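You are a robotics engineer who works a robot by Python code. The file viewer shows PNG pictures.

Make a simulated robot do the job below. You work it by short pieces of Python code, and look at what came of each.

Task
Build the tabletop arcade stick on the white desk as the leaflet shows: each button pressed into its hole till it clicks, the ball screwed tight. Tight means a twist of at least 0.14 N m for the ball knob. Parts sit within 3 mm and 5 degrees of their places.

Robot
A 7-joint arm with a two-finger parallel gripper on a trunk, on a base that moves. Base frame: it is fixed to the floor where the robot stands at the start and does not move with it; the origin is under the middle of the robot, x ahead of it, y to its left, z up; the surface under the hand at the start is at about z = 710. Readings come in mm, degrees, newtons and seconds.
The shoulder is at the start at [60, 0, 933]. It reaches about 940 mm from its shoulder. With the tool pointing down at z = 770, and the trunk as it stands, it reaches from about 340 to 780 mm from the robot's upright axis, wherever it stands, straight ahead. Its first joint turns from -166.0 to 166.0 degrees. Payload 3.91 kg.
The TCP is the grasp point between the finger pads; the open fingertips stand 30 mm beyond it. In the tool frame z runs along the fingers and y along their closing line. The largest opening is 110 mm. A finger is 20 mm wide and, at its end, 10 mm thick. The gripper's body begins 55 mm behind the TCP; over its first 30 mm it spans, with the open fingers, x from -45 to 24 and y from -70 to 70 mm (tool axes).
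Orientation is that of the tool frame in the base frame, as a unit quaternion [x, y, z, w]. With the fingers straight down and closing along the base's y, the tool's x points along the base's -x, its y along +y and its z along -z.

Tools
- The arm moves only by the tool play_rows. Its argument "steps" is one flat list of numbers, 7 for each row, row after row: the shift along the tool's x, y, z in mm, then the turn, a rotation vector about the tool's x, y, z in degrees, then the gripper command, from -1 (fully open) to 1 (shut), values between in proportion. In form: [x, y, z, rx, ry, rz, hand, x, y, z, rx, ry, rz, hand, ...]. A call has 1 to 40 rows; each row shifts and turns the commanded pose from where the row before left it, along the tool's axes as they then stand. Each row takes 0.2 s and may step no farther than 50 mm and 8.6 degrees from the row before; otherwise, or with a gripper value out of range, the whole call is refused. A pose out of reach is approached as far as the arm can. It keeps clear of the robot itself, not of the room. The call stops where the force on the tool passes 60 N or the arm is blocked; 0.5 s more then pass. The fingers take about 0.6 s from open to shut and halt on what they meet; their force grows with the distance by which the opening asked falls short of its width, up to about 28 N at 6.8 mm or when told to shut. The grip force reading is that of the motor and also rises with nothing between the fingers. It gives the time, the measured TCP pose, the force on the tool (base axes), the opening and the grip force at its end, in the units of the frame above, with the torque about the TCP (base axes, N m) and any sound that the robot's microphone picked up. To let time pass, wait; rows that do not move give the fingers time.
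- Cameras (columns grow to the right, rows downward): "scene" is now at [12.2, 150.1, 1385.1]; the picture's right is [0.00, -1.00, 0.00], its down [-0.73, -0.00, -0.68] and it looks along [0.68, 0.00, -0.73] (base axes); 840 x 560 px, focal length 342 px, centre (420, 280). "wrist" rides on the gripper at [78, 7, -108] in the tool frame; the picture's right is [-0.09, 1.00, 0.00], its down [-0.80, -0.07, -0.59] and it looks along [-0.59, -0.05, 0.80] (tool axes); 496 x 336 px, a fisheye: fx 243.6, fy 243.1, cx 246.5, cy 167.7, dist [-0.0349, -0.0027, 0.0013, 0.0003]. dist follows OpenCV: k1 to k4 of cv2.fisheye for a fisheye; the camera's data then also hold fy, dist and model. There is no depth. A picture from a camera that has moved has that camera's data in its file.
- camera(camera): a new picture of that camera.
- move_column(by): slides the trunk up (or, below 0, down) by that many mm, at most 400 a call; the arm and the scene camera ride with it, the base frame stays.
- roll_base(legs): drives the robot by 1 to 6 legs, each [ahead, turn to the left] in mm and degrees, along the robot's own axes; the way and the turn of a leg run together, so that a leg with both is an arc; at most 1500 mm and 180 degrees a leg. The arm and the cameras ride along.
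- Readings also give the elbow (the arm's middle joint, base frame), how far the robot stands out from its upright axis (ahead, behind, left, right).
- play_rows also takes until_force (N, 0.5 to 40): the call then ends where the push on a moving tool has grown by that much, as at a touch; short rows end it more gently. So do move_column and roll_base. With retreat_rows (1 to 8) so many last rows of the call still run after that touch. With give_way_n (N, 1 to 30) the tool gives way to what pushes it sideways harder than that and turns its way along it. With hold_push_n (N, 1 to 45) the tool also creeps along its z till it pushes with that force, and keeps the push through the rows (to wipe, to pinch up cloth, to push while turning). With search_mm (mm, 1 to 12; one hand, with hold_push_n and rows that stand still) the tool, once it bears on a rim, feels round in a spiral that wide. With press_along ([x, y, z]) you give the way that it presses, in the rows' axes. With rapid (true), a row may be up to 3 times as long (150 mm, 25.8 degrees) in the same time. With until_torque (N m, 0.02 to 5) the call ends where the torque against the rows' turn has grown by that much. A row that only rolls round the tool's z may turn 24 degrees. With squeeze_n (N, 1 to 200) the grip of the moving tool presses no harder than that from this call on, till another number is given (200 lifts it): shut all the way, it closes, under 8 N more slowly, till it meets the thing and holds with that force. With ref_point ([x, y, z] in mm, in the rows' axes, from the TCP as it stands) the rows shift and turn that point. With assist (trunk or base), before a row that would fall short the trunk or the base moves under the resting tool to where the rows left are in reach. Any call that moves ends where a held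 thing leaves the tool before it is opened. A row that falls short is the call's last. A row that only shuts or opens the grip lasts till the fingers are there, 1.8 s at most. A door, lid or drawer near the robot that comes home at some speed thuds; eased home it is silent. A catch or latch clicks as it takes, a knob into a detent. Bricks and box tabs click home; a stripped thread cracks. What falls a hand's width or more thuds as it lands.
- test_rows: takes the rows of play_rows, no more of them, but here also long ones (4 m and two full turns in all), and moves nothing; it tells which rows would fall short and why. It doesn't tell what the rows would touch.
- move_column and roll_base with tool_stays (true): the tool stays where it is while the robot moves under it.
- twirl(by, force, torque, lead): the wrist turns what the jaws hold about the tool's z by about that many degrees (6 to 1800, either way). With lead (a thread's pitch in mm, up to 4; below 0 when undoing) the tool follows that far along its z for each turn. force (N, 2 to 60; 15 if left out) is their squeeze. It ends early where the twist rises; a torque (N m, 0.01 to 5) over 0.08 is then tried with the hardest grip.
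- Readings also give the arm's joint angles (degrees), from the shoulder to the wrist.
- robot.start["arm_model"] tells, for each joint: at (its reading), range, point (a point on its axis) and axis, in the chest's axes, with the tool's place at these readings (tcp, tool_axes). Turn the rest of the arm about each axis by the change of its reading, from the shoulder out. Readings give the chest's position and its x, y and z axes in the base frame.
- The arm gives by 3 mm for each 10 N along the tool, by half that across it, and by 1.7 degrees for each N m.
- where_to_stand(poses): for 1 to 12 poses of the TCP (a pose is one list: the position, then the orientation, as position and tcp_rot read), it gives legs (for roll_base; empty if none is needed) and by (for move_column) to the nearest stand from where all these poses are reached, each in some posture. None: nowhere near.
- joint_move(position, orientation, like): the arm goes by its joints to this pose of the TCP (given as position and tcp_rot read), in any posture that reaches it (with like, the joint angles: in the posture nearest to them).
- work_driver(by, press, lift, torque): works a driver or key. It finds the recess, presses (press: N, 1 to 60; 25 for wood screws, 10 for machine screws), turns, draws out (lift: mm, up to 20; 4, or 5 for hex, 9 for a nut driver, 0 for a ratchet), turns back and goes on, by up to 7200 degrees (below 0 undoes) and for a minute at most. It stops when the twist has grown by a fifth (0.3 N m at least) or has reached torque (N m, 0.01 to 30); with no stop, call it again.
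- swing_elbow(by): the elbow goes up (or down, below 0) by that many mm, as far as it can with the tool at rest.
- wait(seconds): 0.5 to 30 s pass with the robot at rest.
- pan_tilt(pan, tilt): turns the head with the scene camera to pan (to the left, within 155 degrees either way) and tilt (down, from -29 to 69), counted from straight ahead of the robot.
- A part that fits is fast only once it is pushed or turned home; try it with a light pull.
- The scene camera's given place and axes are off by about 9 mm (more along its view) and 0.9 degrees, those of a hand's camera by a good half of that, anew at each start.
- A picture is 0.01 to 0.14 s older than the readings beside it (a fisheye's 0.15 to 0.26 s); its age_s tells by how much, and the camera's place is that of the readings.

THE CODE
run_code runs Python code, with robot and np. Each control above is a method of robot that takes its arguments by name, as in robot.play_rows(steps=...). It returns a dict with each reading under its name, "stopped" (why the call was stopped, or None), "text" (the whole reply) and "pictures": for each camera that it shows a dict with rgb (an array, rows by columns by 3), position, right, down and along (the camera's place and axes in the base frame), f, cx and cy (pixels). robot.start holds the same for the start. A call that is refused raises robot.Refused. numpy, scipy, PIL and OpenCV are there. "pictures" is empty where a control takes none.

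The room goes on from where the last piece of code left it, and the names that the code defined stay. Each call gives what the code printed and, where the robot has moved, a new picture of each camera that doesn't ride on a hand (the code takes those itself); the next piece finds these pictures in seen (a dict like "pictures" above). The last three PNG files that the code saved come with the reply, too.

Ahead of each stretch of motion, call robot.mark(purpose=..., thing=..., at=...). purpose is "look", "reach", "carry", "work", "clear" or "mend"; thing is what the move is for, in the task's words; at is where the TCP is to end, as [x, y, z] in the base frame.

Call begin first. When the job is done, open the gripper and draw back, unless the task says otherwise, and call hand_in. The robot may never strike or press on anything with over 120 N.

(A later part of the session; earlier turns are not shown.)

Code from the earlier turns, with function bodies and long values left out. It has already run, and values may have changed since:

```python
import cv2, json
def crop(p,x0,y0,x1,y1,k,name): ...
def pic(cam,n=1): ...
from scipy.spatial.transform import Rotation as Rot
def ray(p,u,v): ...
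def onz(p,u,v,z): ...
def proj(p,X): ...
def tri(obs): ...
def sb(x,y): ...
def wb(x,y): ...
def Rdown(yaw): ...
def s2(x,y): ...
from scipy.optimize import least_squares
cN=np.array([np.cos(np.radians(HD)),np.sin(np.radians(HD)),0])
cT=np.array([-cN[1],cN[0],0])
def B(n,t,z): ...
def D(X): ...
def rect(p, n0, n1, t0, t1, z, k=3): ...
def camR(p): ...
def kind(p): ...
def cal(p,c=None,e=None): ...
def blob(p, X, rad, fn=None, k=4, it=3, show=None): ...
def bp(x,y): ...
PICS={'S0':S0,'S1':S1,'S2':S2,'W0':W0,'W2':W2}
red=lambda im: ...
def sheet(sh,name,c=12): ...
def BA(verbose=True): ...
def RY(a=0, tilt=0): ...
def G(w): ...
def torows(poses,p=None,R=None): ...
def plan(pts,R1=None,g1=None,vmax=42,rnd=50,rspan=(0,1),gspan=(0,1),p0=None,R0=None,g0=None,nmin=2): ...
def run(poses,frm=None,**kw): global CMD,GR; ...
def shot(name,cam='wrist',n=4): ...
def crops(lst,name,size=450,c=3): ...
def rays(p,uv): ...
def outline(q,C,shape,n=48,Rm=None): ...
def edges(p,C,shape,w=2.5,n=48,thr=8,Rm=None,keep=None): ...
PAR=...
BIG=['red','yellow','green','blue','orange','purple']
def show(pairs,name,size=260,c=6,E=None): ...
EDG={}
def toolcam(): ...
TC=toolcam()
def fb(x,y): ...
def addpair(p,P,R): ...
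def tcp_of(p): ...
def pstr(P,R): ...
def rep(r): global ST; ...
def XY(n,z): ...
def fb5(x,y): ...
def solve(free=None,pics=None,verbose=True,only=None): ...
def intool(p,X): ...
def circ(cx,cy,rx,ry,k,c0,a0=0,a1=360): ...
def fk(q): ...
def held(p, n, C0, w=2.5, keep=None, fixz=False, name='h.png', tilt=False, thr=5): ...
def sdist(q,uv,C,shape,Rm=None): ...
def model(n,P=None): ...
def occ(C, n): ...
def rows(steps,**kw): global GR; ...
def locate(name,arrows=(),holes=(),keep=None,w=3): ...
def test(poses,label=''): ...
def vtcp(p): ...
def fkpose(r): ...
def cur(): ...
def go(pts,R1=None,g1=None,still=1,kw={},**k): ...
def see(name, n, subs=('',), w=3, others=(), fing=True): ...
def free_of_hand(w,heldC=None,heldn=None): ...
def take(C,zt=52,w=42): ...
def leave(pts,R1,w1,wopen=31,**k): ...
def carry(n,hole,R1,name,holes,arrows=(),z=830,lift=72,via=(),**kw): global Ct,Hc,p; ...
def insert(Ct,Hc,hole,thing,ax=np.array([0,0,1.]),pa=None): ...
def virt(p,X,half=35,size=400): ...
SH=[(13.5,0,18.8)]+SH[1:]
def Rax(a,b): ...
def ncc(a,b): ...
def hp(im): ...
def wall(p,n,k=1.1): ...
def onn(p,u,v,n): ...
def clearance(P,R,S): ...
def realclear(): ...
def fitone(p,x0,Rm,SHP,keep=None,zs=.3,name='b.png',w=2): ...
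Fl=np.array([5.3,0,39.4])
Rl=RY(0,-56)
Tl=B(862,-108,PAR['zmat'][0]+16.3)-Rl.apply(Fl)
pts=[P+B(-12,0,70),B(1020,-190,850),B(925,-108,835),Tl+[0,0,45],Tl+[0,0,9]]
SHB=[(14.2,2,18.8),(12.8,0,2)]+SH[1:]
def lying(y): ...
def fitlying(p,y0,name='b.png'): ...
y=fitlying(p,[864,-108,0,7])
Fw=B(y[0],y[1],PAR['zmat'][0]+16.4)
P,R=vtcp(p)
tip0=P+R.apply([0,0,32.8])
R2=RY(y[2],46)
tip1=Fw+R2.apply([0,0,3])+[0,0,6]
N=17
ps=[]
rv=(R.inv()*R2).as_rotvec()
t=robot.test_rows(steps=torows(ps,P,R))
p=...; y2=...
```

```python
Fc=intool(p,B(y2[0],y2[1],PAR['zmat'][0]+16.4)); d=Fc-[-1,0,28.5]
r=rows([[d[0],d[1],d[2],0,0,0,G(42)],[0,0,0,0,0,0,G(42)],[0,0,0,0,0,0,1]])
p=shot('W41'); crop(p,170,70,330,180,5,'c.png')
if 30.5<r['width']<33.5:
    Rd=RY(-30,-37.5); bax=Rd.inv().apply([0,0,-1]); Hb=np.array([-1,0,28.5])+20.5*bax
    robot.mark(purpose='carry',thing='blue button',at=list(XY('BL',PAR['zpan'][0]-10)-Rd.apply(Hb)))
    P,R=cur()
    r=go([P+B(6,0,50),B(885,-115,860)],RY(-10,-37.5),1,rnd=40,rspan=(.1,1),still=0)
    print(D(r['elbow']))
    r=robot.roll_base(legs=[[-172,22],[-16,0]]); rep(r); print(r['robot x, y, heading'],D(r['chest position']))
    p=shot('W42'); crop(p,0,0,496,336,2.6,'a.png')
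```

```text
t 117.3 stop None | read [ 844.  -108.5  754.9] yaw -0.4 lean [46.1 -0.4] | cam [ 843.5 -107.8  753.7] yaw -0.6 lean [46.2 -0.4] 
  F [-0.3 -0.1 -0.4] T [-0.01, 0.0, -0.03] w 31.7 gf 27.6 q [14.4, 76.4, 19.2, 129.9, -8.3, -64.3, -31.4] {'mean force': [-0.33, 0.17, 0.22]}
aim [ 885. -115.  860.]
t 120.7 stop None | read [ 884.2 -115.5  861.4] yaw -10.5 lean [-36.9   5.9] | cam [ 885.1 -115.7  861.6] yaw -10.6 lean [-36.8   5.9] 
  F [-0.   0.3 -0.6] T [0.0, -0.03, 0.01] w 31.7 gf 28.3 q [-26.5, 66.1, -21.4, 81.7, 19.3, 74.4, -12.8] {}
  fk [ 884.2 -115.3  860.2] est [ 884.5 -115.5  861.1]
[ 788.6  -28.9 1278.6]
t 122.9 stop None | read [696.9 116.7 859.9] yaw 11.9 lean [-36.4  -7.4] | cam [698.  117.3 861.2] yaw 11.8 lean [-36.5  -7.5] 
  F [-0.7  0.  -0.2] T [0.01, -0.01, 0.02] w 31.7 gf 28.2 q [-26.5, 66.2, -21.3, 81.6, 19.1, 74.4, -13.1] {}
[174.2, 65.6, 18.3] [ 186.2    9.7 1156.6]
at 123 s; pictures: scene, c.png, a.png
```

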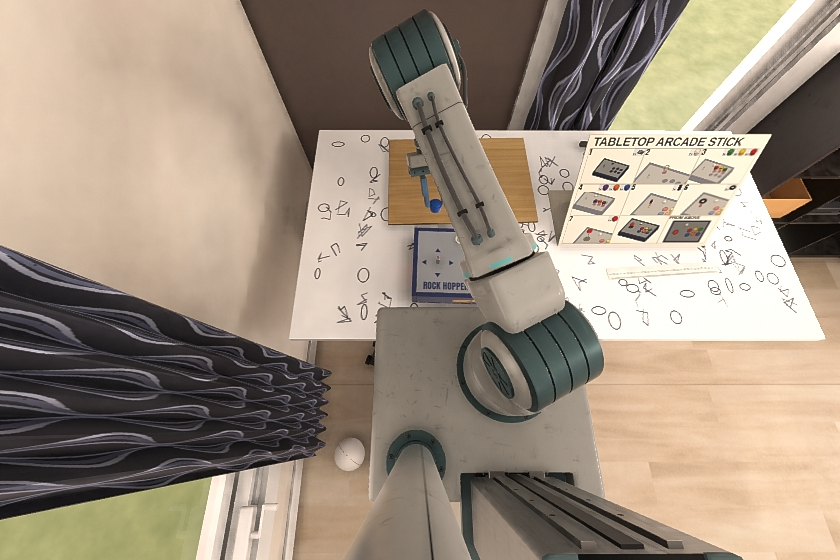

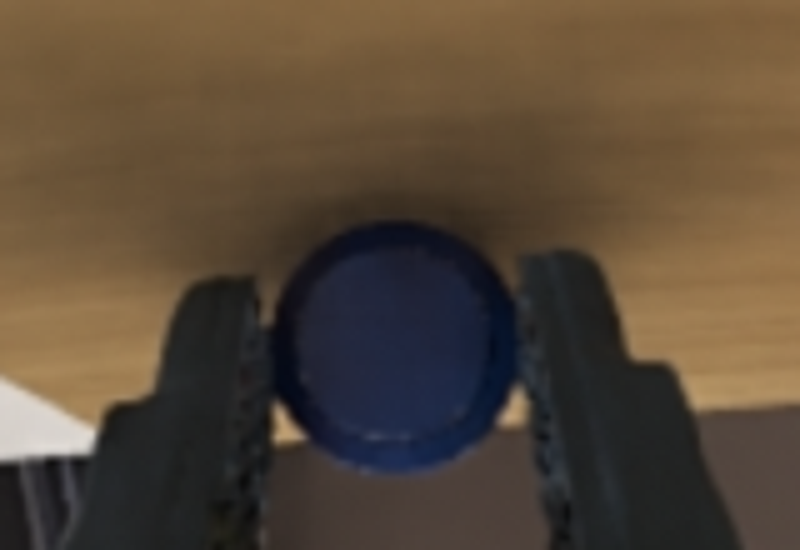

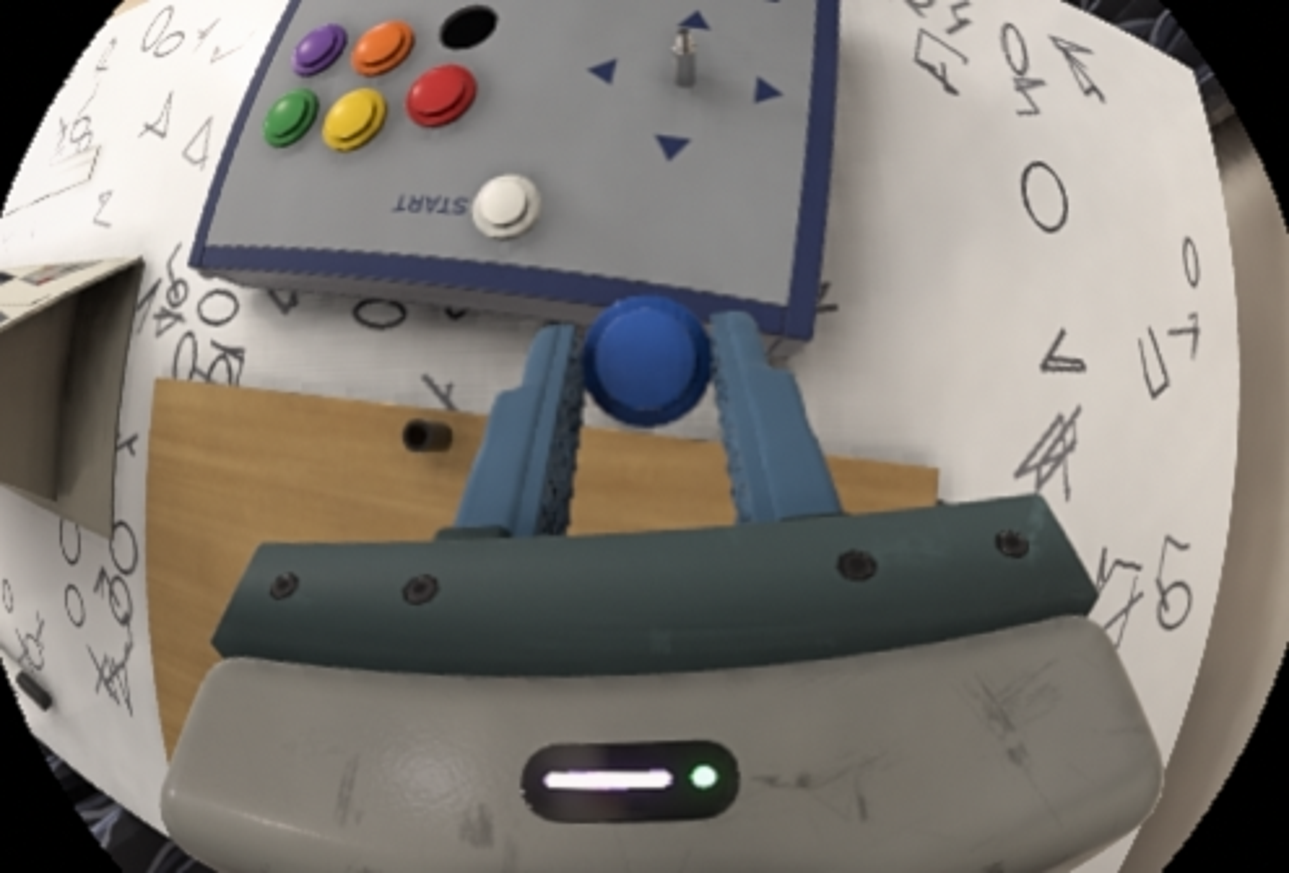

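```python
locate('W42',('aU','aL','aR'),('BL','sleeve'))
for h in('TL','TM','TR','BM','BR','BL'):
    BIG.append('s'+h); PAR['s'+h]=XY(h,PAR['zpan'][0]-18.8)
def heldR(p,SHP,C0,Rm,w=2,name='h.png',zs=.05,keep=None):
    t=dict(TC); t['rgb']=p['rgb']; t.pop('e',None)
    return fitone(t,np.array(C0,float),Rm,SHP,keep=keep or free_of_hand(p['w']),zs=zs,name=name,w=w)
Rm=Rd.inv().as_matrix(); Hb2=heldR(p,SHB,Hb,Rm); print(Hb,Hb2,heldR(p,model('red.cap')[1],Hb2,Rm,w=1.2,name='g.png'))
T=XY('BL',PAR['zpan'][0]+12)-Rd.apply(Hb2); P,R=vtcp(p)
ps=plan([T+[0,0,32],T],Rd,1,p0=P,R0=R,rnd=35,vmax=36)
t=robot.test_rows(steps=torows(ps+[(T-[0,0,24],Rd,1)],P,R)); print(t['text'])
if 'every row' in t['text']:
    r=run(ps+[ps[-1]],frm=(P,R)); print(D(r['elbow']))
    p=shot('W43'); crop(p,0,0,496,336,2.6,'a.png')
```

```text
eW42 [-0.5   2.18  0.74 -0.06 -0.08  0.02] [0.41 0.38 0.27 0.08 0.08 0.05]
[-13.5  -0.   44.8] [-13.4   0.   44.8] [-13.5  -0.1  44.7]
every row is in reach
aim [537.5  -5.9 818.3]
t 125.2 stop None | read [536.1  -5.4 819. ] yaw -29.6 lean [-32.2  17.7] | cam [534.7  -6.7 818.7] yaw -29.7 lean [-32.1  17.7] 
  F [-0.2  0.7  0.2] T [0.01, 0.01, -0.02] w 31.7 gf 27.7 q [-6.9, 60.6, -20.5, 118.2, 40.9, 50.1, -19.2] {}
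[ 592.5   40.1 1313. ]
at 125 s; pictures: scene, h.png, g.png, a.png
```

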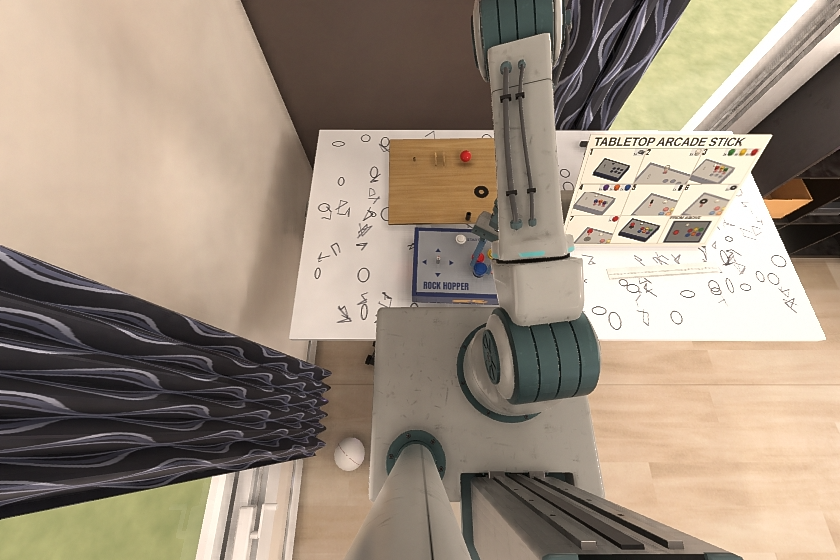

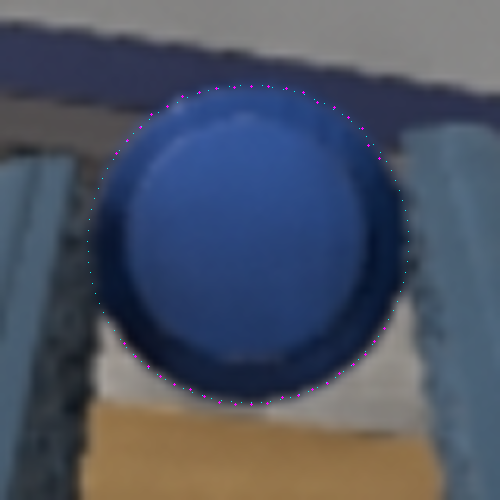

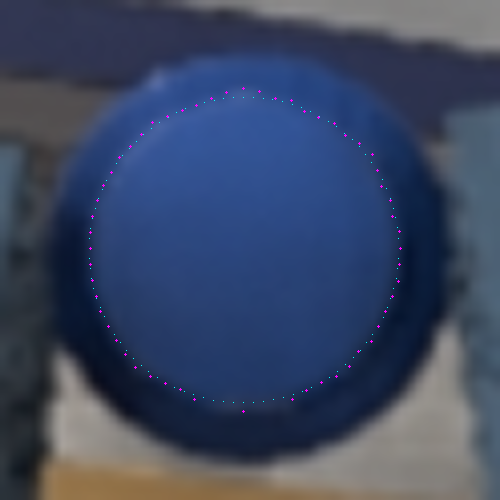

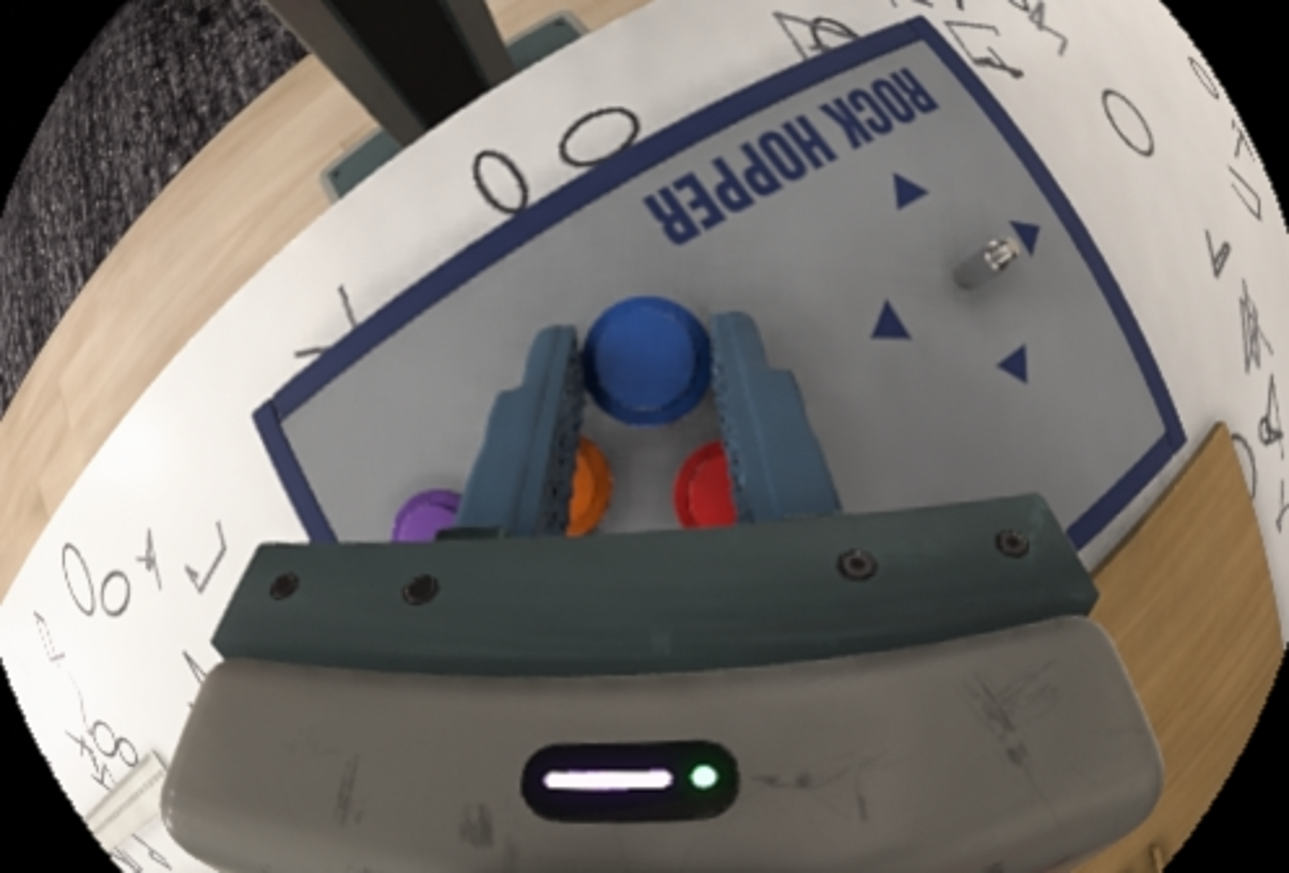

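```python
locate('W43',('aU','aD','aR'),('sTL.fl','sBM.fl','sBR.fl'),keep=free_of_hand(p['w']),w=2.5)
show([('W43',n) for n in('sTL.fl','sBM.fl','sBR.fl')]+[('W42',n) for n in('sTL.fl','sTM.fl','sTR.fl','sBM.fl','sBR.fl')],'b.png',300,4)
Ct=intool(p,model('BL')[0]); dn=vtcp(p)[1].inv().apply([0,0,-1]); d=Ct-Hb2; dz=d@dn; l=d-dz*dn; print(dz,l)
```

```text
eW43 [ 1.35  1.11 -0.35 -0.12 -0.07  0.37] [0.32 0.33 0.31 0.09 0.09 0.06]
12.698775653022844 [-0.5  1.  -0.4]
at 125 s; pictures: b.png
```

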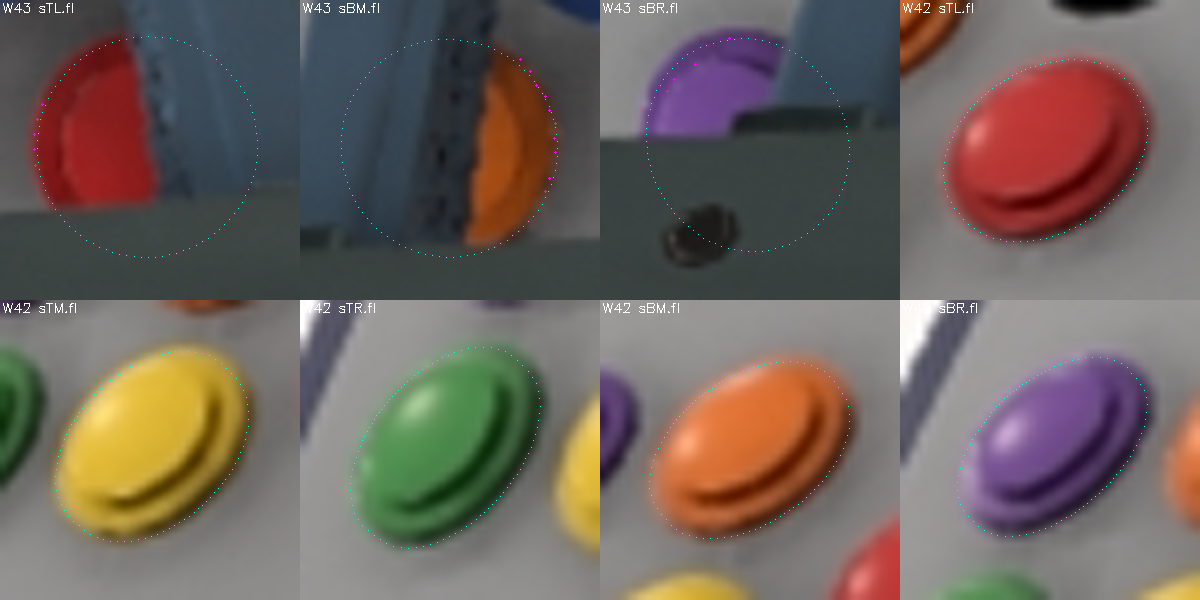

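```python
Z=[0,0,0,1]; z0=cur()[0][2]
r=rows([list(l+dn*4.5)+Z]+[list(dn*(dz+10-4.5)/5)+Z]*5+[[0,0,0]+Z],until_force=4); print(z0-cur()[0][2])
p=shot('W44'); crop(p,120,60,380,220,4,'c.png')
locate('W44',('aU','aD','aR'),('sTL.fl','sBM.fl'),keep=free_of_hand(p['w']),w=2.5)
Hb3=heldR(p,SHB,Hb2,Rm); Ct=intool(p,model('BL')[0]); d=Ct-Hb3; print(Hb3,d@dn,d-(d@dn)*dn)
```

```text
t 126.8 stop None | read [535.1  -6.6 796.8] yaw -29.6 lean [-32.2  17.7] | cam [537.   -6.  796.7] yaw -29.8 lean [-32.   17.7] 
  F [0.6 0.3 0.3] T [0.03, 0.0, -0.01] w 31.7 gf 28.1 q [-6.0, 63.8, -19.2, 116.2, 41.8, 48.7, -19.6] {}
22.18402397157547
eW44 [ 0.24  0.28 -0.33 -0.02  0.01 -0.02] [0.29 0.31 0.28 0.09 0.09 0.07]
[-13.7   0.2  44.8] -9.404366886988587 [ 0. -0.  0.]
at 127 s; pictures: scene, c.png, h.png
```

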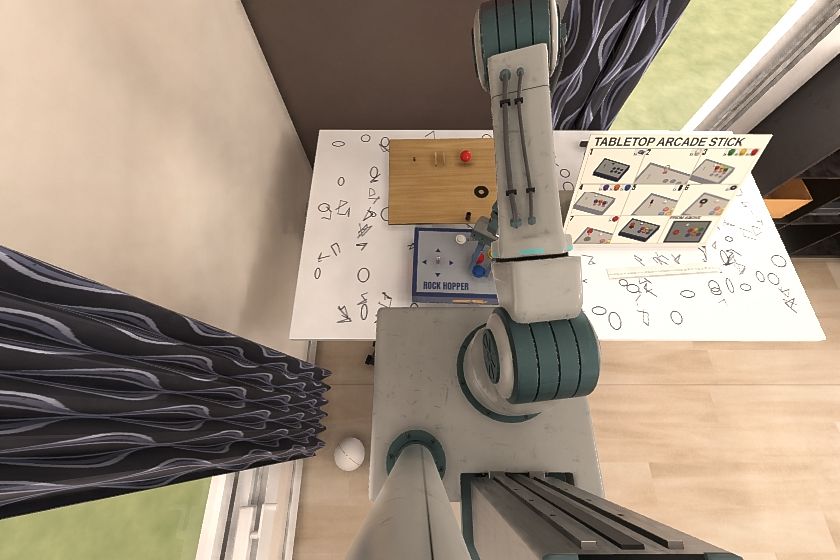

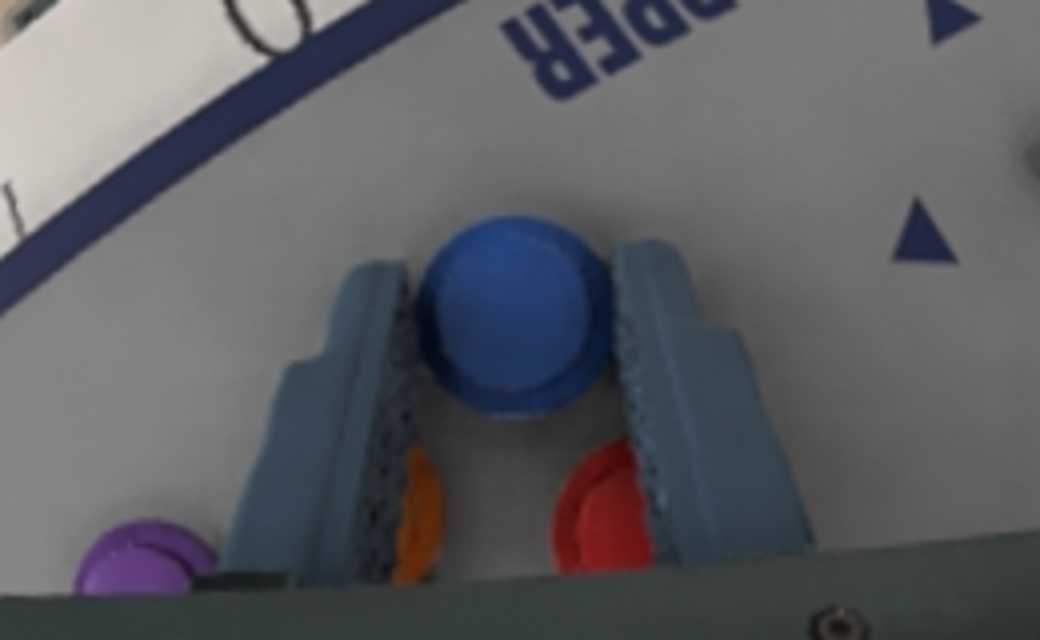

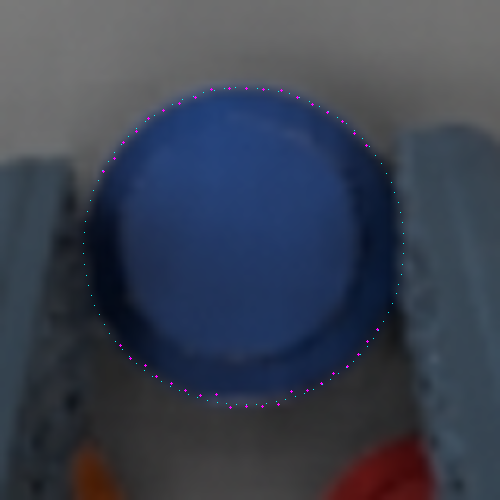

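```python
robot.mark(purpose='reach',thing='blue button (its cap, to press it)',at=list(XY('BL',800)))
P,R=vtcp(p); tip0=P+R.apply([0,0,32.8]); R2=RY(-30); tip1=XY('BL',PAR['zpan'][0]+14)
N=7; ps=[(P,R,G(39))]; rv=(R.inv()*R2).as_rotvec()
for i in range(1,N+1):
    u=i/N; e=.55*u+.45*(3*u*u-2*u**3); Ri=R*Rot.from_rotvec(rv*e)
    ps.append((tip0+(tip1-tip0)*e+[0,0,6*np.sin(np.pi*e)]-Ri.apply([0,0,32.8]),Ri,G(39)))
t=robot.test_rows(steps=torows(ps,P,R)); print(t['text'])
if 'every row' in t['text']:
    r=run(ps+[ps[-1]],frm=(P,R)); print(D(r['elbow']))
    p=shot('W45'); crop(p,0,0,496,240,2.6,'a.png')
    locate('W45',('aU','aD','aR'),('sTL.fl','sBM.fl','sBR.fl'),keep=free_of_hand(p['w']),w=2.5)
    Ct=intool(p,model('BL')[0]); print(Ct,held(p,'sBL.fl',Ct+[0,0,18.8],w=2,fixz=True,keep=free_of_hand(p['w'])))
```

```text
every row is in reach
aim [523.1   2.5 809.4]
t 129.3 stop None | read [520.    2.4 807.6] yaw -29.9 lean [ 0.1 -0.2] | cam [520.8   2.6 809.5] yaw -30.0 lean [ 0.  -0.1] 
  F [ 0.9 -0.2  0.5] T [0.0, -0.02, 0.01] w 38.7 gf 0.0 q [26.5, 55.8, 24.0, 142.3, 53.1, -25.0, -32.7] {}
[ 555.3 -125.2 1341.7]
eW45 [ 0.35  0.61  0.88 -0.04  0.04 -0.21] [0.29 0.3  0.17 0.09 0.08 0.05]
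[-0.9  0.9 46.6] [-1.2  0.8 65.4]
at 129 s; pictures: scene, a.png, h.png
```

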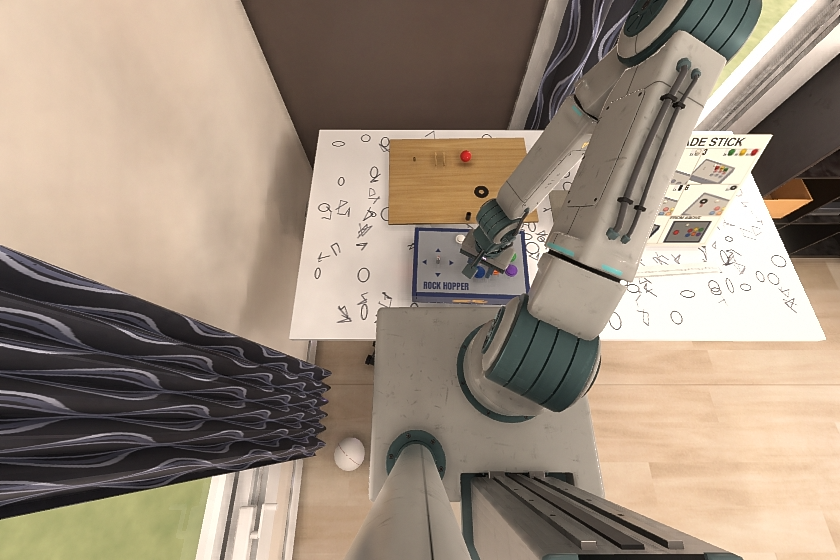

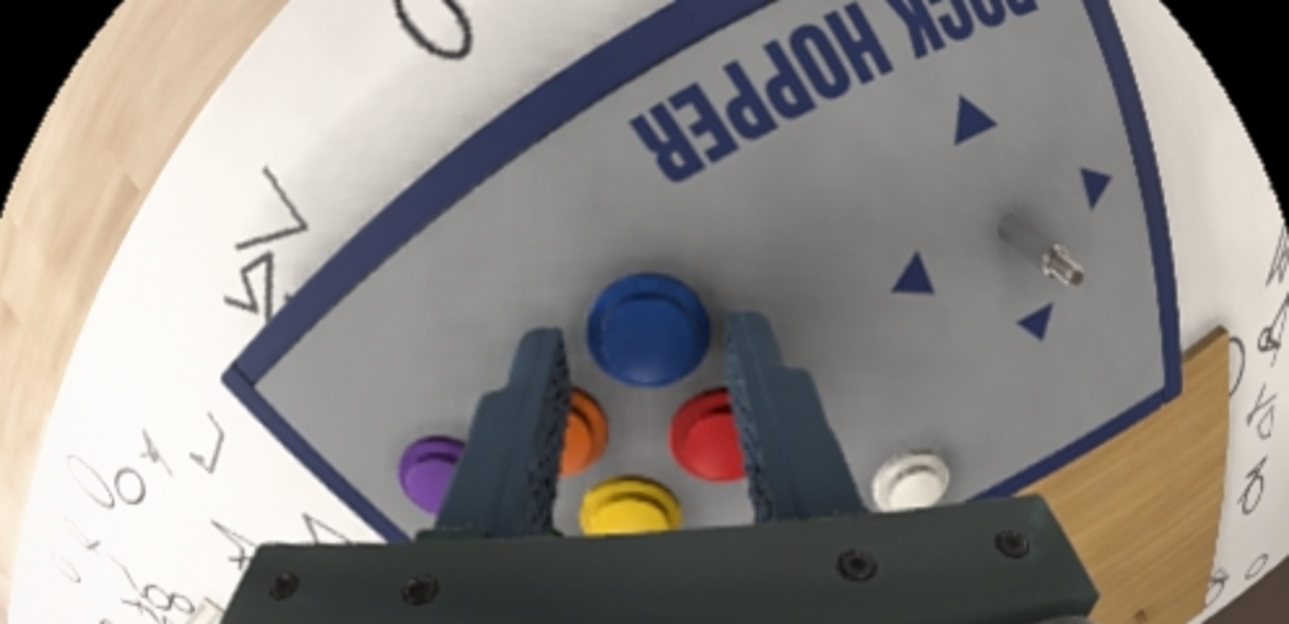

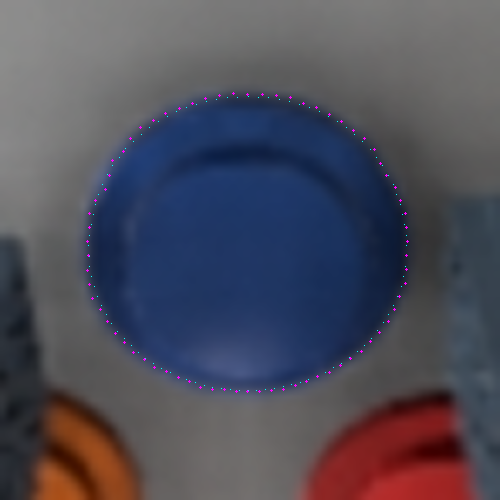

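```python
r=take(Ct,zt=37.7,w=34)
def press(hole,thing,F=40):
    robot.mark(purpose='work',thing=thing,at=list(XY(hole,799))); Z=[0,0,0,1]
    r=rows([[0,0,0]+Z]*4,hold_push_n=F)
    d=(r['ft_force'][2]+5.5)*0.3
    return rows([[0,0,-d*.6]+Z,[0,0,-d*.4]+Z]+[[0,0,0]+Z]*2)
if 22<r['width']<25: r=press('BL','blue button')
p=shot('W46'); crop(p,120,40,380,200,4,'c.png')
```

```text
t 130.4 stop None | read [522.6   2.4 799.3] yaw -29.9 lean [-0.  -0.1] | cam [522.4   3.6 799.8] yaw -29.8 lean [-0.  -0.1] 
  F [1.1 1.  0.7] T [0.02, -0.03, 0.02] w 27.9 gf 28.0 q [26.6, 57.6, 23.9, 141.4, 52.0, -25.8, -32.1] {'mean force': [0.36, 0.99, 0.21]}
at 130 s; pictures: scene, c.png
```

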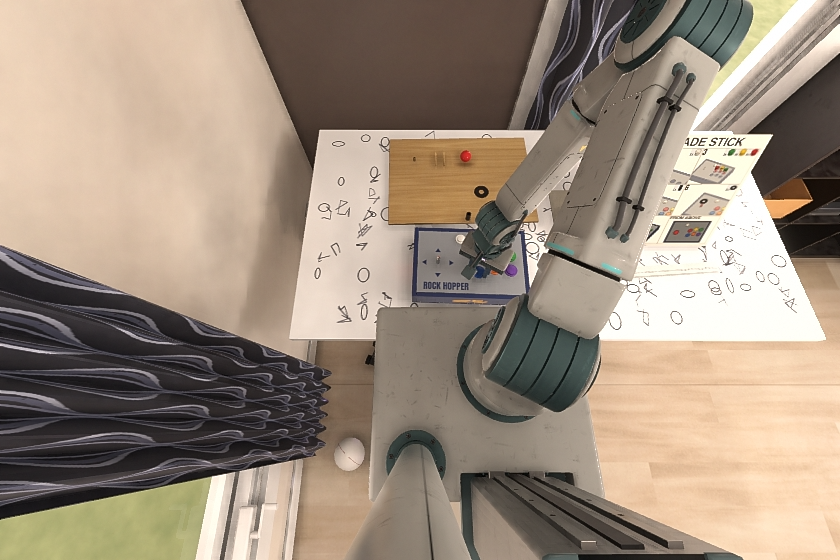

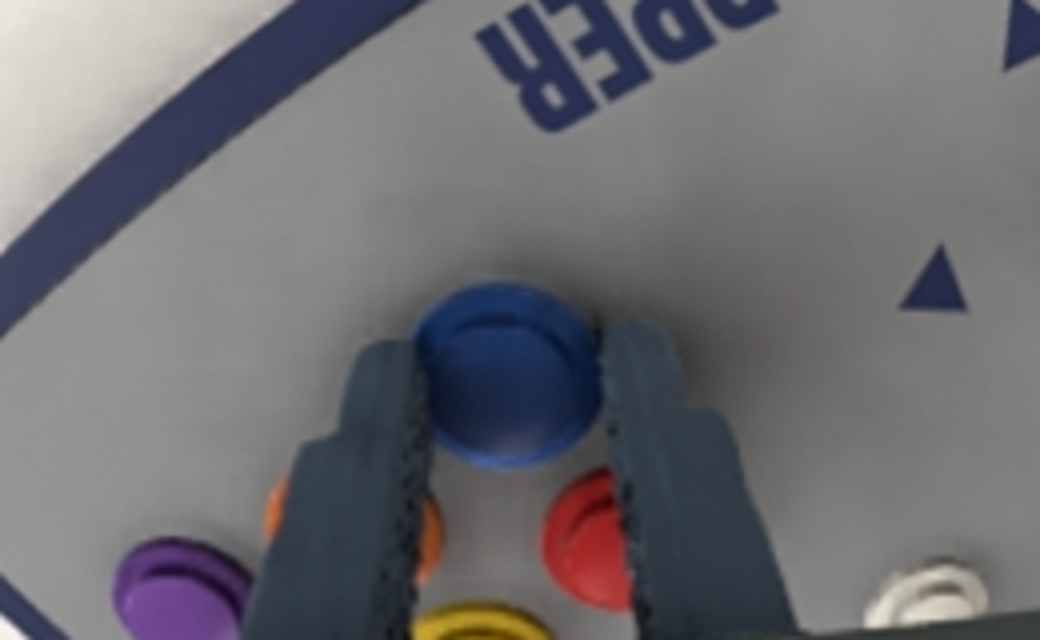

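```python
locate('W46',('aU','aD','aR'),('sTL.fl','sBR.fl'),keep=free_of_hand(p['w']),w=2.5); Ct=intool(p,model('BL')[0]); print(Ct)
robot.mark(purpose='mend',thing='blue button',at=list(XY('BL',801)))
up=float(np.clip(38.6-Ct[2],1.0,2.2))
r=rows([[0,0,0,0,0,0,G(35)],[0,0,-up,0,0,0,G(35)],[0,0,0,0,0,0,G(35)],[0,0,0,0,0,0,1]])
if 22<r['width']<25: r=press('BL','blue button')
p=shot('W47'); crop(p,120,40,380,200,4,'c.png')
locate('W47',('aU','aD','aR'),('sTL.fl','sBR.fl'),keep=free_of_hand(p['w']),w=2.5); Ct=intool(p,model('BL')[0]); print(Ct)
```

```text
eW46 [ 0.69  0.5  -0.06 -0.03 -0.02 -0.14] [0.28 0.29 0.15 0.09 0.08 0.05]
[-0.7 -1.1 37.6]
t 131.8 stop None | read [521.6   2.8 801.1] yaw -29.9 lean [-0.  -0.1] | cam [522.1   2.3 800. ] yaw -30.0 lean [-0.  -0.1] 
  F [-1.  -1.4  0.7] T [-0.06, 0.03, 0.02] w 23.2 gf 28.5 q [26.5, 57.5, 23.8, 141.4, 52.1, -25.7, -32.2] {'mean force': [0.34, -0.7, 0.04]}
t 132.8 stop None | read [521.7   2.5 799.1] yaw -29.9 lean [ 0.2 -0.2] | cam [522.    2.1 799.6] yaw -29.8 lean [ 0.3 -0.4] 
  F [ 1.8 -4.3 37.4] T [-0.14, 0.01, -0.01] w 23.6 gf 28.3 q [26.5, 58.1, 23.8, 141.2, 51.3, -26.4, -31.7] {'mean force': [1.43, -3.14, 24.33], 'heard': 'snap'}
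t 133.7 stop None | read [521.9   2.5 799.1] yaw -29.8 lean [-0.  -0.1] | cam [522.4   2.5 799.3] yaw -30.0 lean [ 0.1 -0.2] 
  F [-1.4 -2.7 -0.1] T [-0.04, -0.04, 0.01] w 23.6 gf 27.9 q [26.4, 57.8, 23.6, 141.4, 51.4, -25.9, -31.6] {'mean force': [0.41, -2.59, 0.24]}
eW47 [ 0.48 -0.42  0.34 -0.02 -0.01 -0.23] [0.28 0.29 0.15 0.09 0.08 0.05]
[-0.6  0.1 36.3]
at 134 s; pictures: scene, c.png
```

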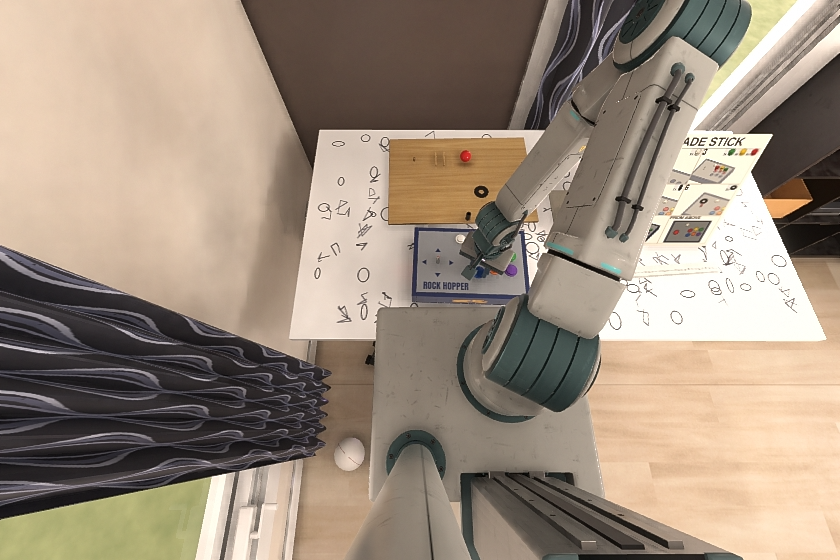

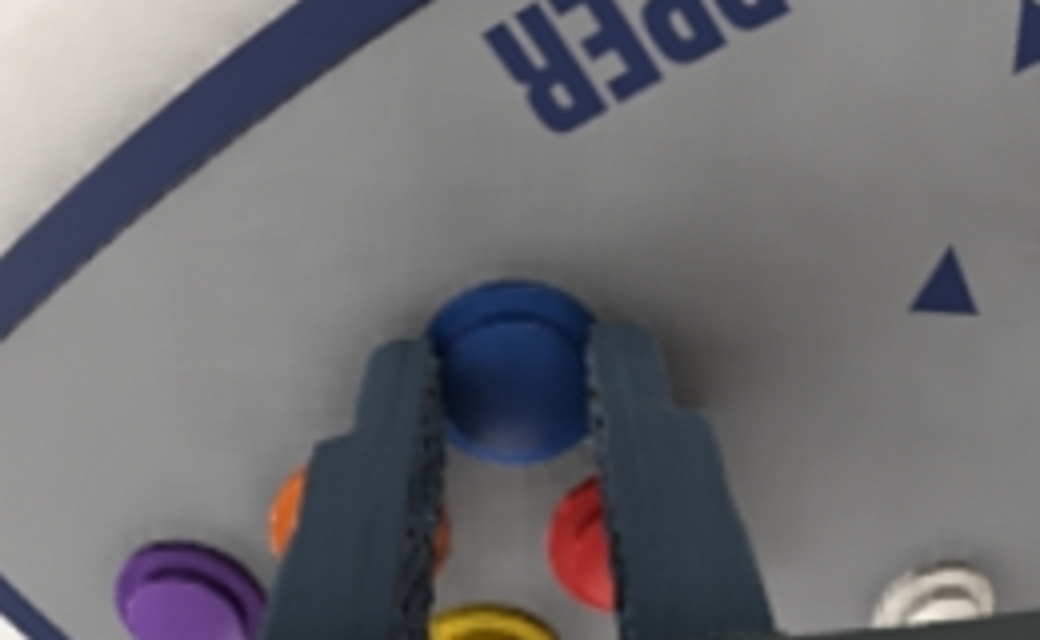

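```python
r=rows([[0,0,-1.4,0,0,0,1],[0,0,0,0,0,0,1],[0,0,0,0,0,0,1]])
PAR['shaft']=np.mean([PAR[n] for n in('aU','aD','aL','aR')],0); print(D(XY('shaft',0)))
def vert(p,xy,z0,z1,hw=14,k=9):
    q=cal(p); X0=np.r_[xy,0]; d=X0-q['position']; d[2]=0; d/=np.linalg.norm(d); rt=np.cross(d,[0,0,1])
    s=(np.arange(int(2*hw*k))+.5)/k-hw; zs=z1-(np.arange(int((z1-z0)*k))+.5)/k
    uv=proj(q,X0+s[None,:,None]*rt+zs[:,None,None]*np.array([0,0,1.])).astype(np.float32)
    im=cv2.remap(p['rgb'],uv[...,0],uv[...,1],cv2.INTER_CUBIC); im[::6,int(hw*k)]=[255,0,0]
    for z in range(0,70,10):
        i=int((z1-PAR['zpan'][0]-z)*k)
        if 0<=i<len(zs): im[i,::6]=[255,0,0]
    e=q['position']-np.r_[xy,PAR['zpan'][0]+30]; cv2.putText(im,'el %.0f'%np.degrees(np.arctan2(e[2],np.hypot(*e[:2]))),(2,14),0,.5,(255,255,0)); return im
sheet([vert(PICS[a],PAR['shaft'],745,825) for a in('W27','W42','W43','W45','W47','W10')],'a.png',6)
crops([(PICS['W13'],414,62,20),(PICS['W21'],393,70,20),(PICS['W24'],385,124,20),(PICS['W42'],164,168,20)],'b.png',350,4)
```

```text
t 134.4 stop None | read [521.9   2.5 799.1] yaw -29.8 lean [-0.2 -0.1] | cam [522.4   2.5 799.3] yaw -30.0 lean [ 0.  -0.2] 
  F [ 0.6 -2.5 -1.1] T [0.02, -0.02, 0.04] w 23.6 gf 27.7 q [26.4, 57.8, 23.6, 141.3, 51.4, -25.8, -31.6] {'mean force': [0.15, -2.94, -0.2]}
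[551.5 107.1   0. ]
at 134 s; pictures: scene, a.png, b.png
```

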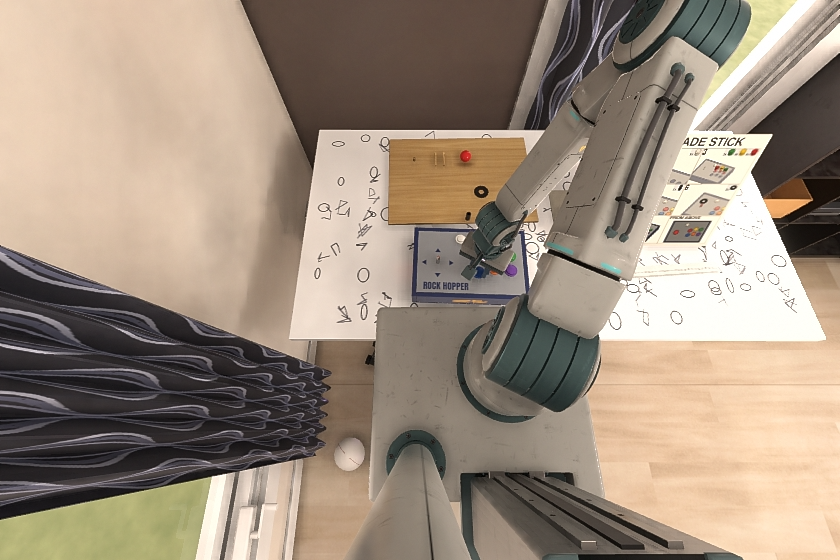

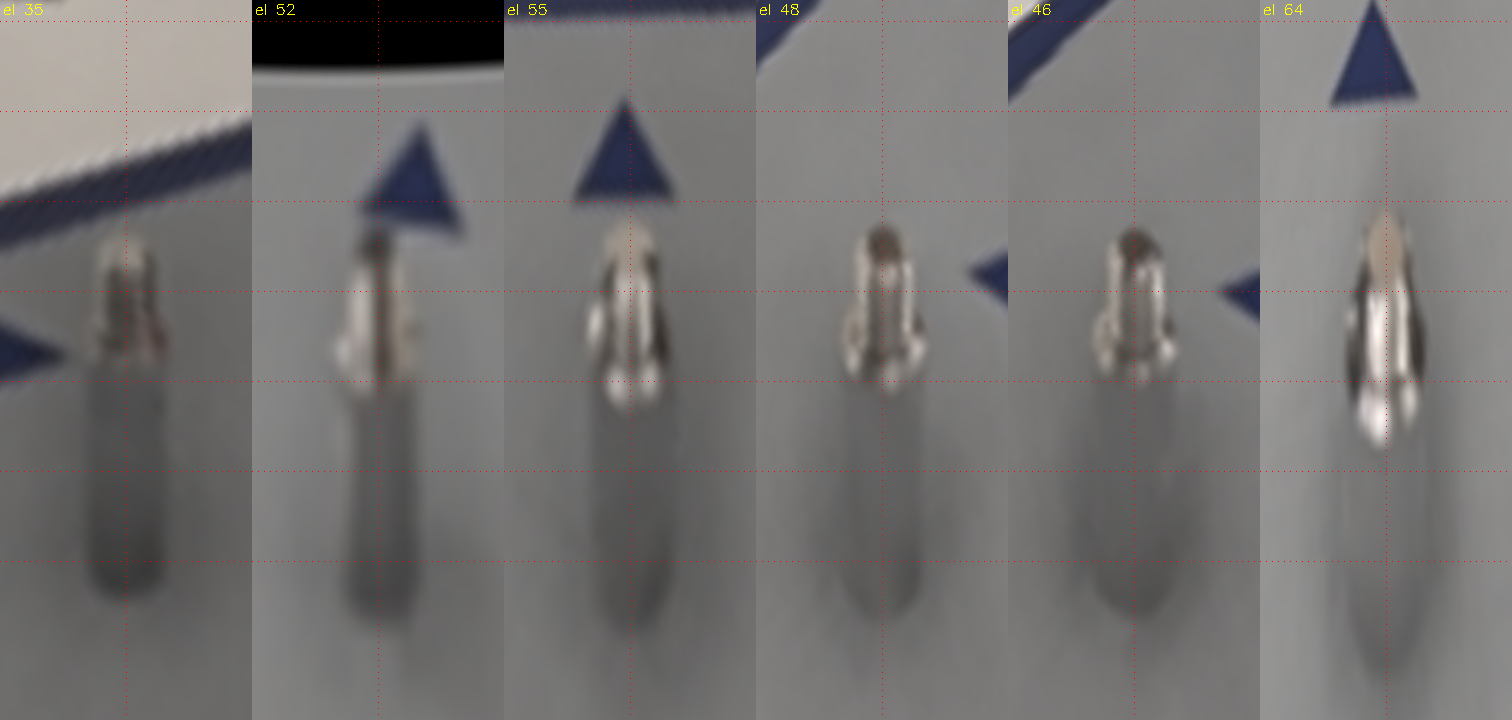

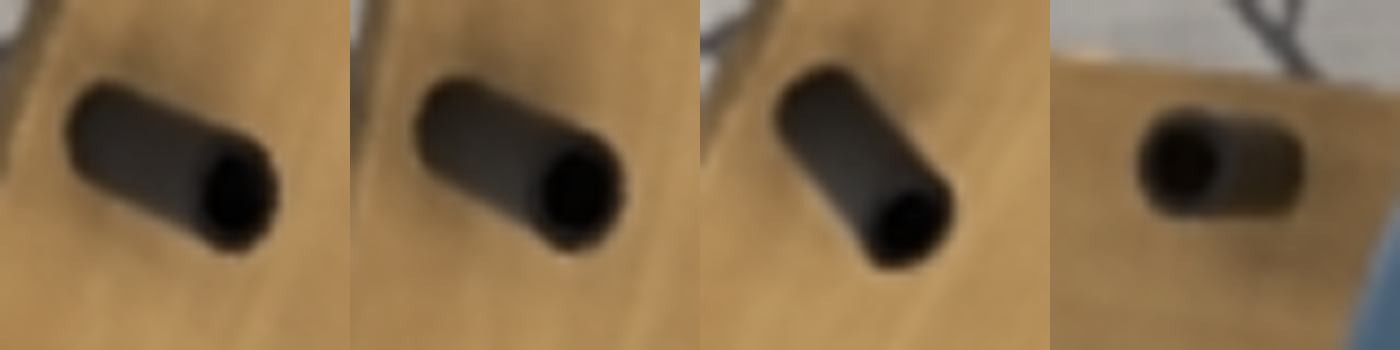

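```python
r=rows([[0,0,-1.5,0,0,0,1],[0,0,0,0,0,0,1],[0,0,0,0,0,0,1]])
p=shot('W48'); locate('W48',('aU','aD','aR'),('sTL.fl','sBR.fl'),keep=free_of_hand(p['w']),w=2.5); print(intool(p,model('BL')[0]))
```

```text
t 135.2 stop None | read [520.5   1.9 801.9] yaw -29.8 lean [-0.2 -0.2] | cam [521.7   2.2 801.4] yaw -29.9 lean [-0.  -0.2] 
  F [-0.4 -0.7  0.6] T [-0.03, -0.01, 0.01] w 23.6 gf 28.2 q [26.1, 57.1, 23.5, 141.6, 51.9, -25.4, -31.7] {'mean force': [-0.29, -2.11, 0.23], 'heard': 'pop'}
eW48 [ 1.61  0.4  -0.3  -0.04 -0.01 -0.17] [0.28 0.29 0.15 0.09 0.08 0.05]
[-0.7 -0.5 39.3]
at 135 s; pictures: scene
```

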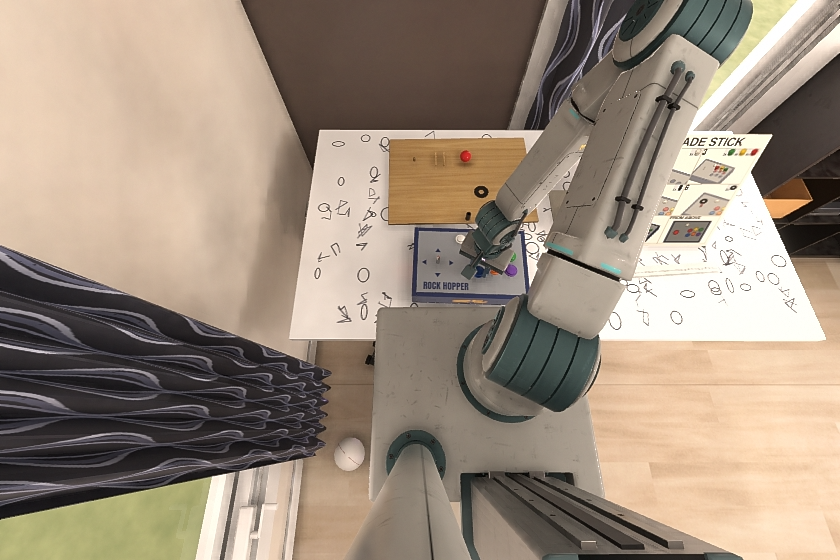

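```python
robot.mark(purpose='mend',thing='blue button',at=list(XY('BL',799)))
Z=[0,0,0,1]
r=rows([[0,0,-9]+Z,[0,-0.3,-9]+Z,[0,0,0]+Z,[0,0,6]+Z,[0,0,7]+Z,[0,0,6]+Z],until_force=10)
robot.mark(purpose='work',thing='blue button',at=list(XY('BL',799)))
r=rows([[0,0,0]+Z]*4,hold_push_n=38)
d=(r['ft_force'][2]+4)*0.3
r=rows([[0,0,-d*.6]+Z,[0,0,-d*.4]+Z]+[[0,0,0]+Z]*2)
p=shot('W49'); locate('W49',('aU','aD','aR'),('sTL.fl','sBR.fl'),keep=free_of_hand(p['w']),w=2.5); print(intool(p,model('BL')[0])); crop(p,120,40,380,200,4,'c.png')
```

```text
t 137.3 stop None | read [522.3   2.4 799.7] yaw -29.8 lean [-0.2 -0.1] | cam [522.9   2.6 801.4] yaw -30.0 lean [-0.  -0.1] 
  F [ 0.3 -0.3  0.2] T [-0.01, -0.03, -0.02] w 23.6 gf 27.9 q [25.9, 57.3, 23.2, 141.5, 51.2, -25.3, -31.1] {}
t 138.2 stop None | read [521.7   2.2 798.7] yaw -29.8 lean [ 0.1 -0. ] | cam [521.9   1.8 798.9] yaw -29.9 lean [ 0.4 -0.1] 
  F [ 0.3 -0.9 36. ] T [-0.07, 0.02, -0.01] w 23.6 gf 28.0 q [26.0, 57.8, 23.1, 141.2, 50.5, -25.6, -30.7] {'mean force': [0.96, -1.29, 23.17], 'heard': 'snap'}
t 139.1 stop None | read [521.8   2.2 798.7] yaw -29.8 lean [-0.  -0.1] | cam [520.8   2.3 798.8] yaw -29.8 lean [ 0.  -0.1] 
  F [-1.1 -2.4  0. ] T [0.03, -0.03, 0.02] w 23.6 gf 27.5 q [25.7, 57.5, 22.9, 141.4, 50.6, -25.4, -30.5] {'mean force': [0.37, -2.33, 0.4]}
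eW49 [ 1.38  0.9   0.65 -0.05 -0.02 -0.11] [0.28 0.29 0.15 0.09 0.08 0.05]
[-0.6  0.2 36.3]
at 139 s; pictures: scene, c.png
```

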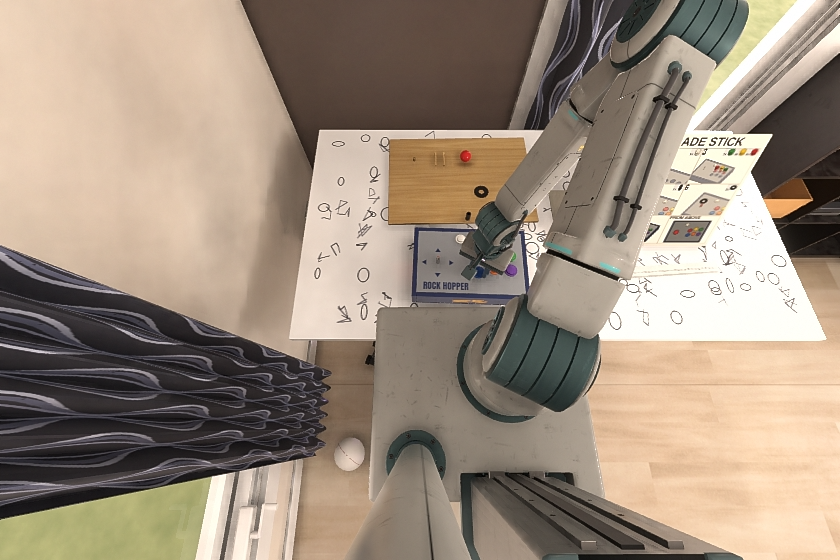

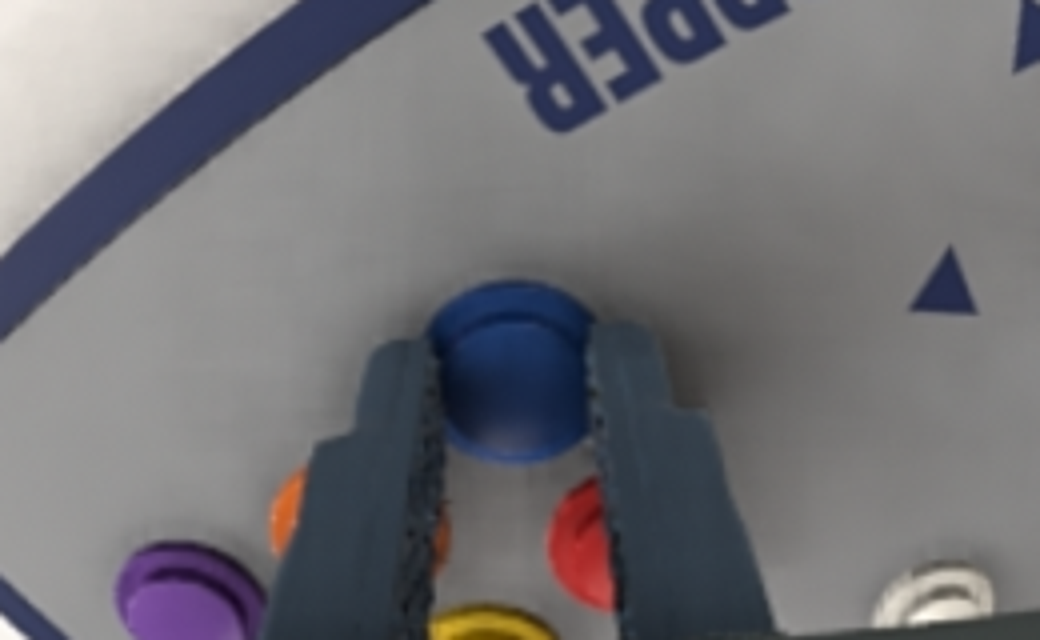

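```python
r=rows([[0,0,-0.35]+Z]*5+[[0,0,0]+Z]*2,until_force=2)
p=shot('W50'); locate('W50',('aU','aD','aR'),('sTL.fl','sBR.fl'),keep=free_of_hand(p['w']),w=2.5); print(intool(p,model('BL')[0]))
```

```text
t 140.2 stop stopped in row 3: the force on the tool changed by as much as was asked; the commanded pose now lies on the row's line, as far along as the tool got | read [521.9   2.2 798.7] yaw -29.8 lean [-0.2 -0.1] | cam [520.8   2.3 798.8] yaw -29.8 lean [-0.  -0.1] 
  F [ 0.  -0.3  0.5] T [-0.01, -0.03, 0.01] w 23.6 gf 27.8 q [25.8, 57.5, 22.9, 141.3, 50.5, -25.2, -30.6] {'stopped in row 3': "the force on the tool changed by as much as was asked; the commanded pose now lies on the row's line, as far along as the tool got"}
eW50 [ 1.42  0.91  0.7  -0.05 -0.02 -0.13] [0.28 0.29 0.15 0.09 0.08 0.05]
[-0.6  0.2 36.3]
at 140 s; pictures: scene
```

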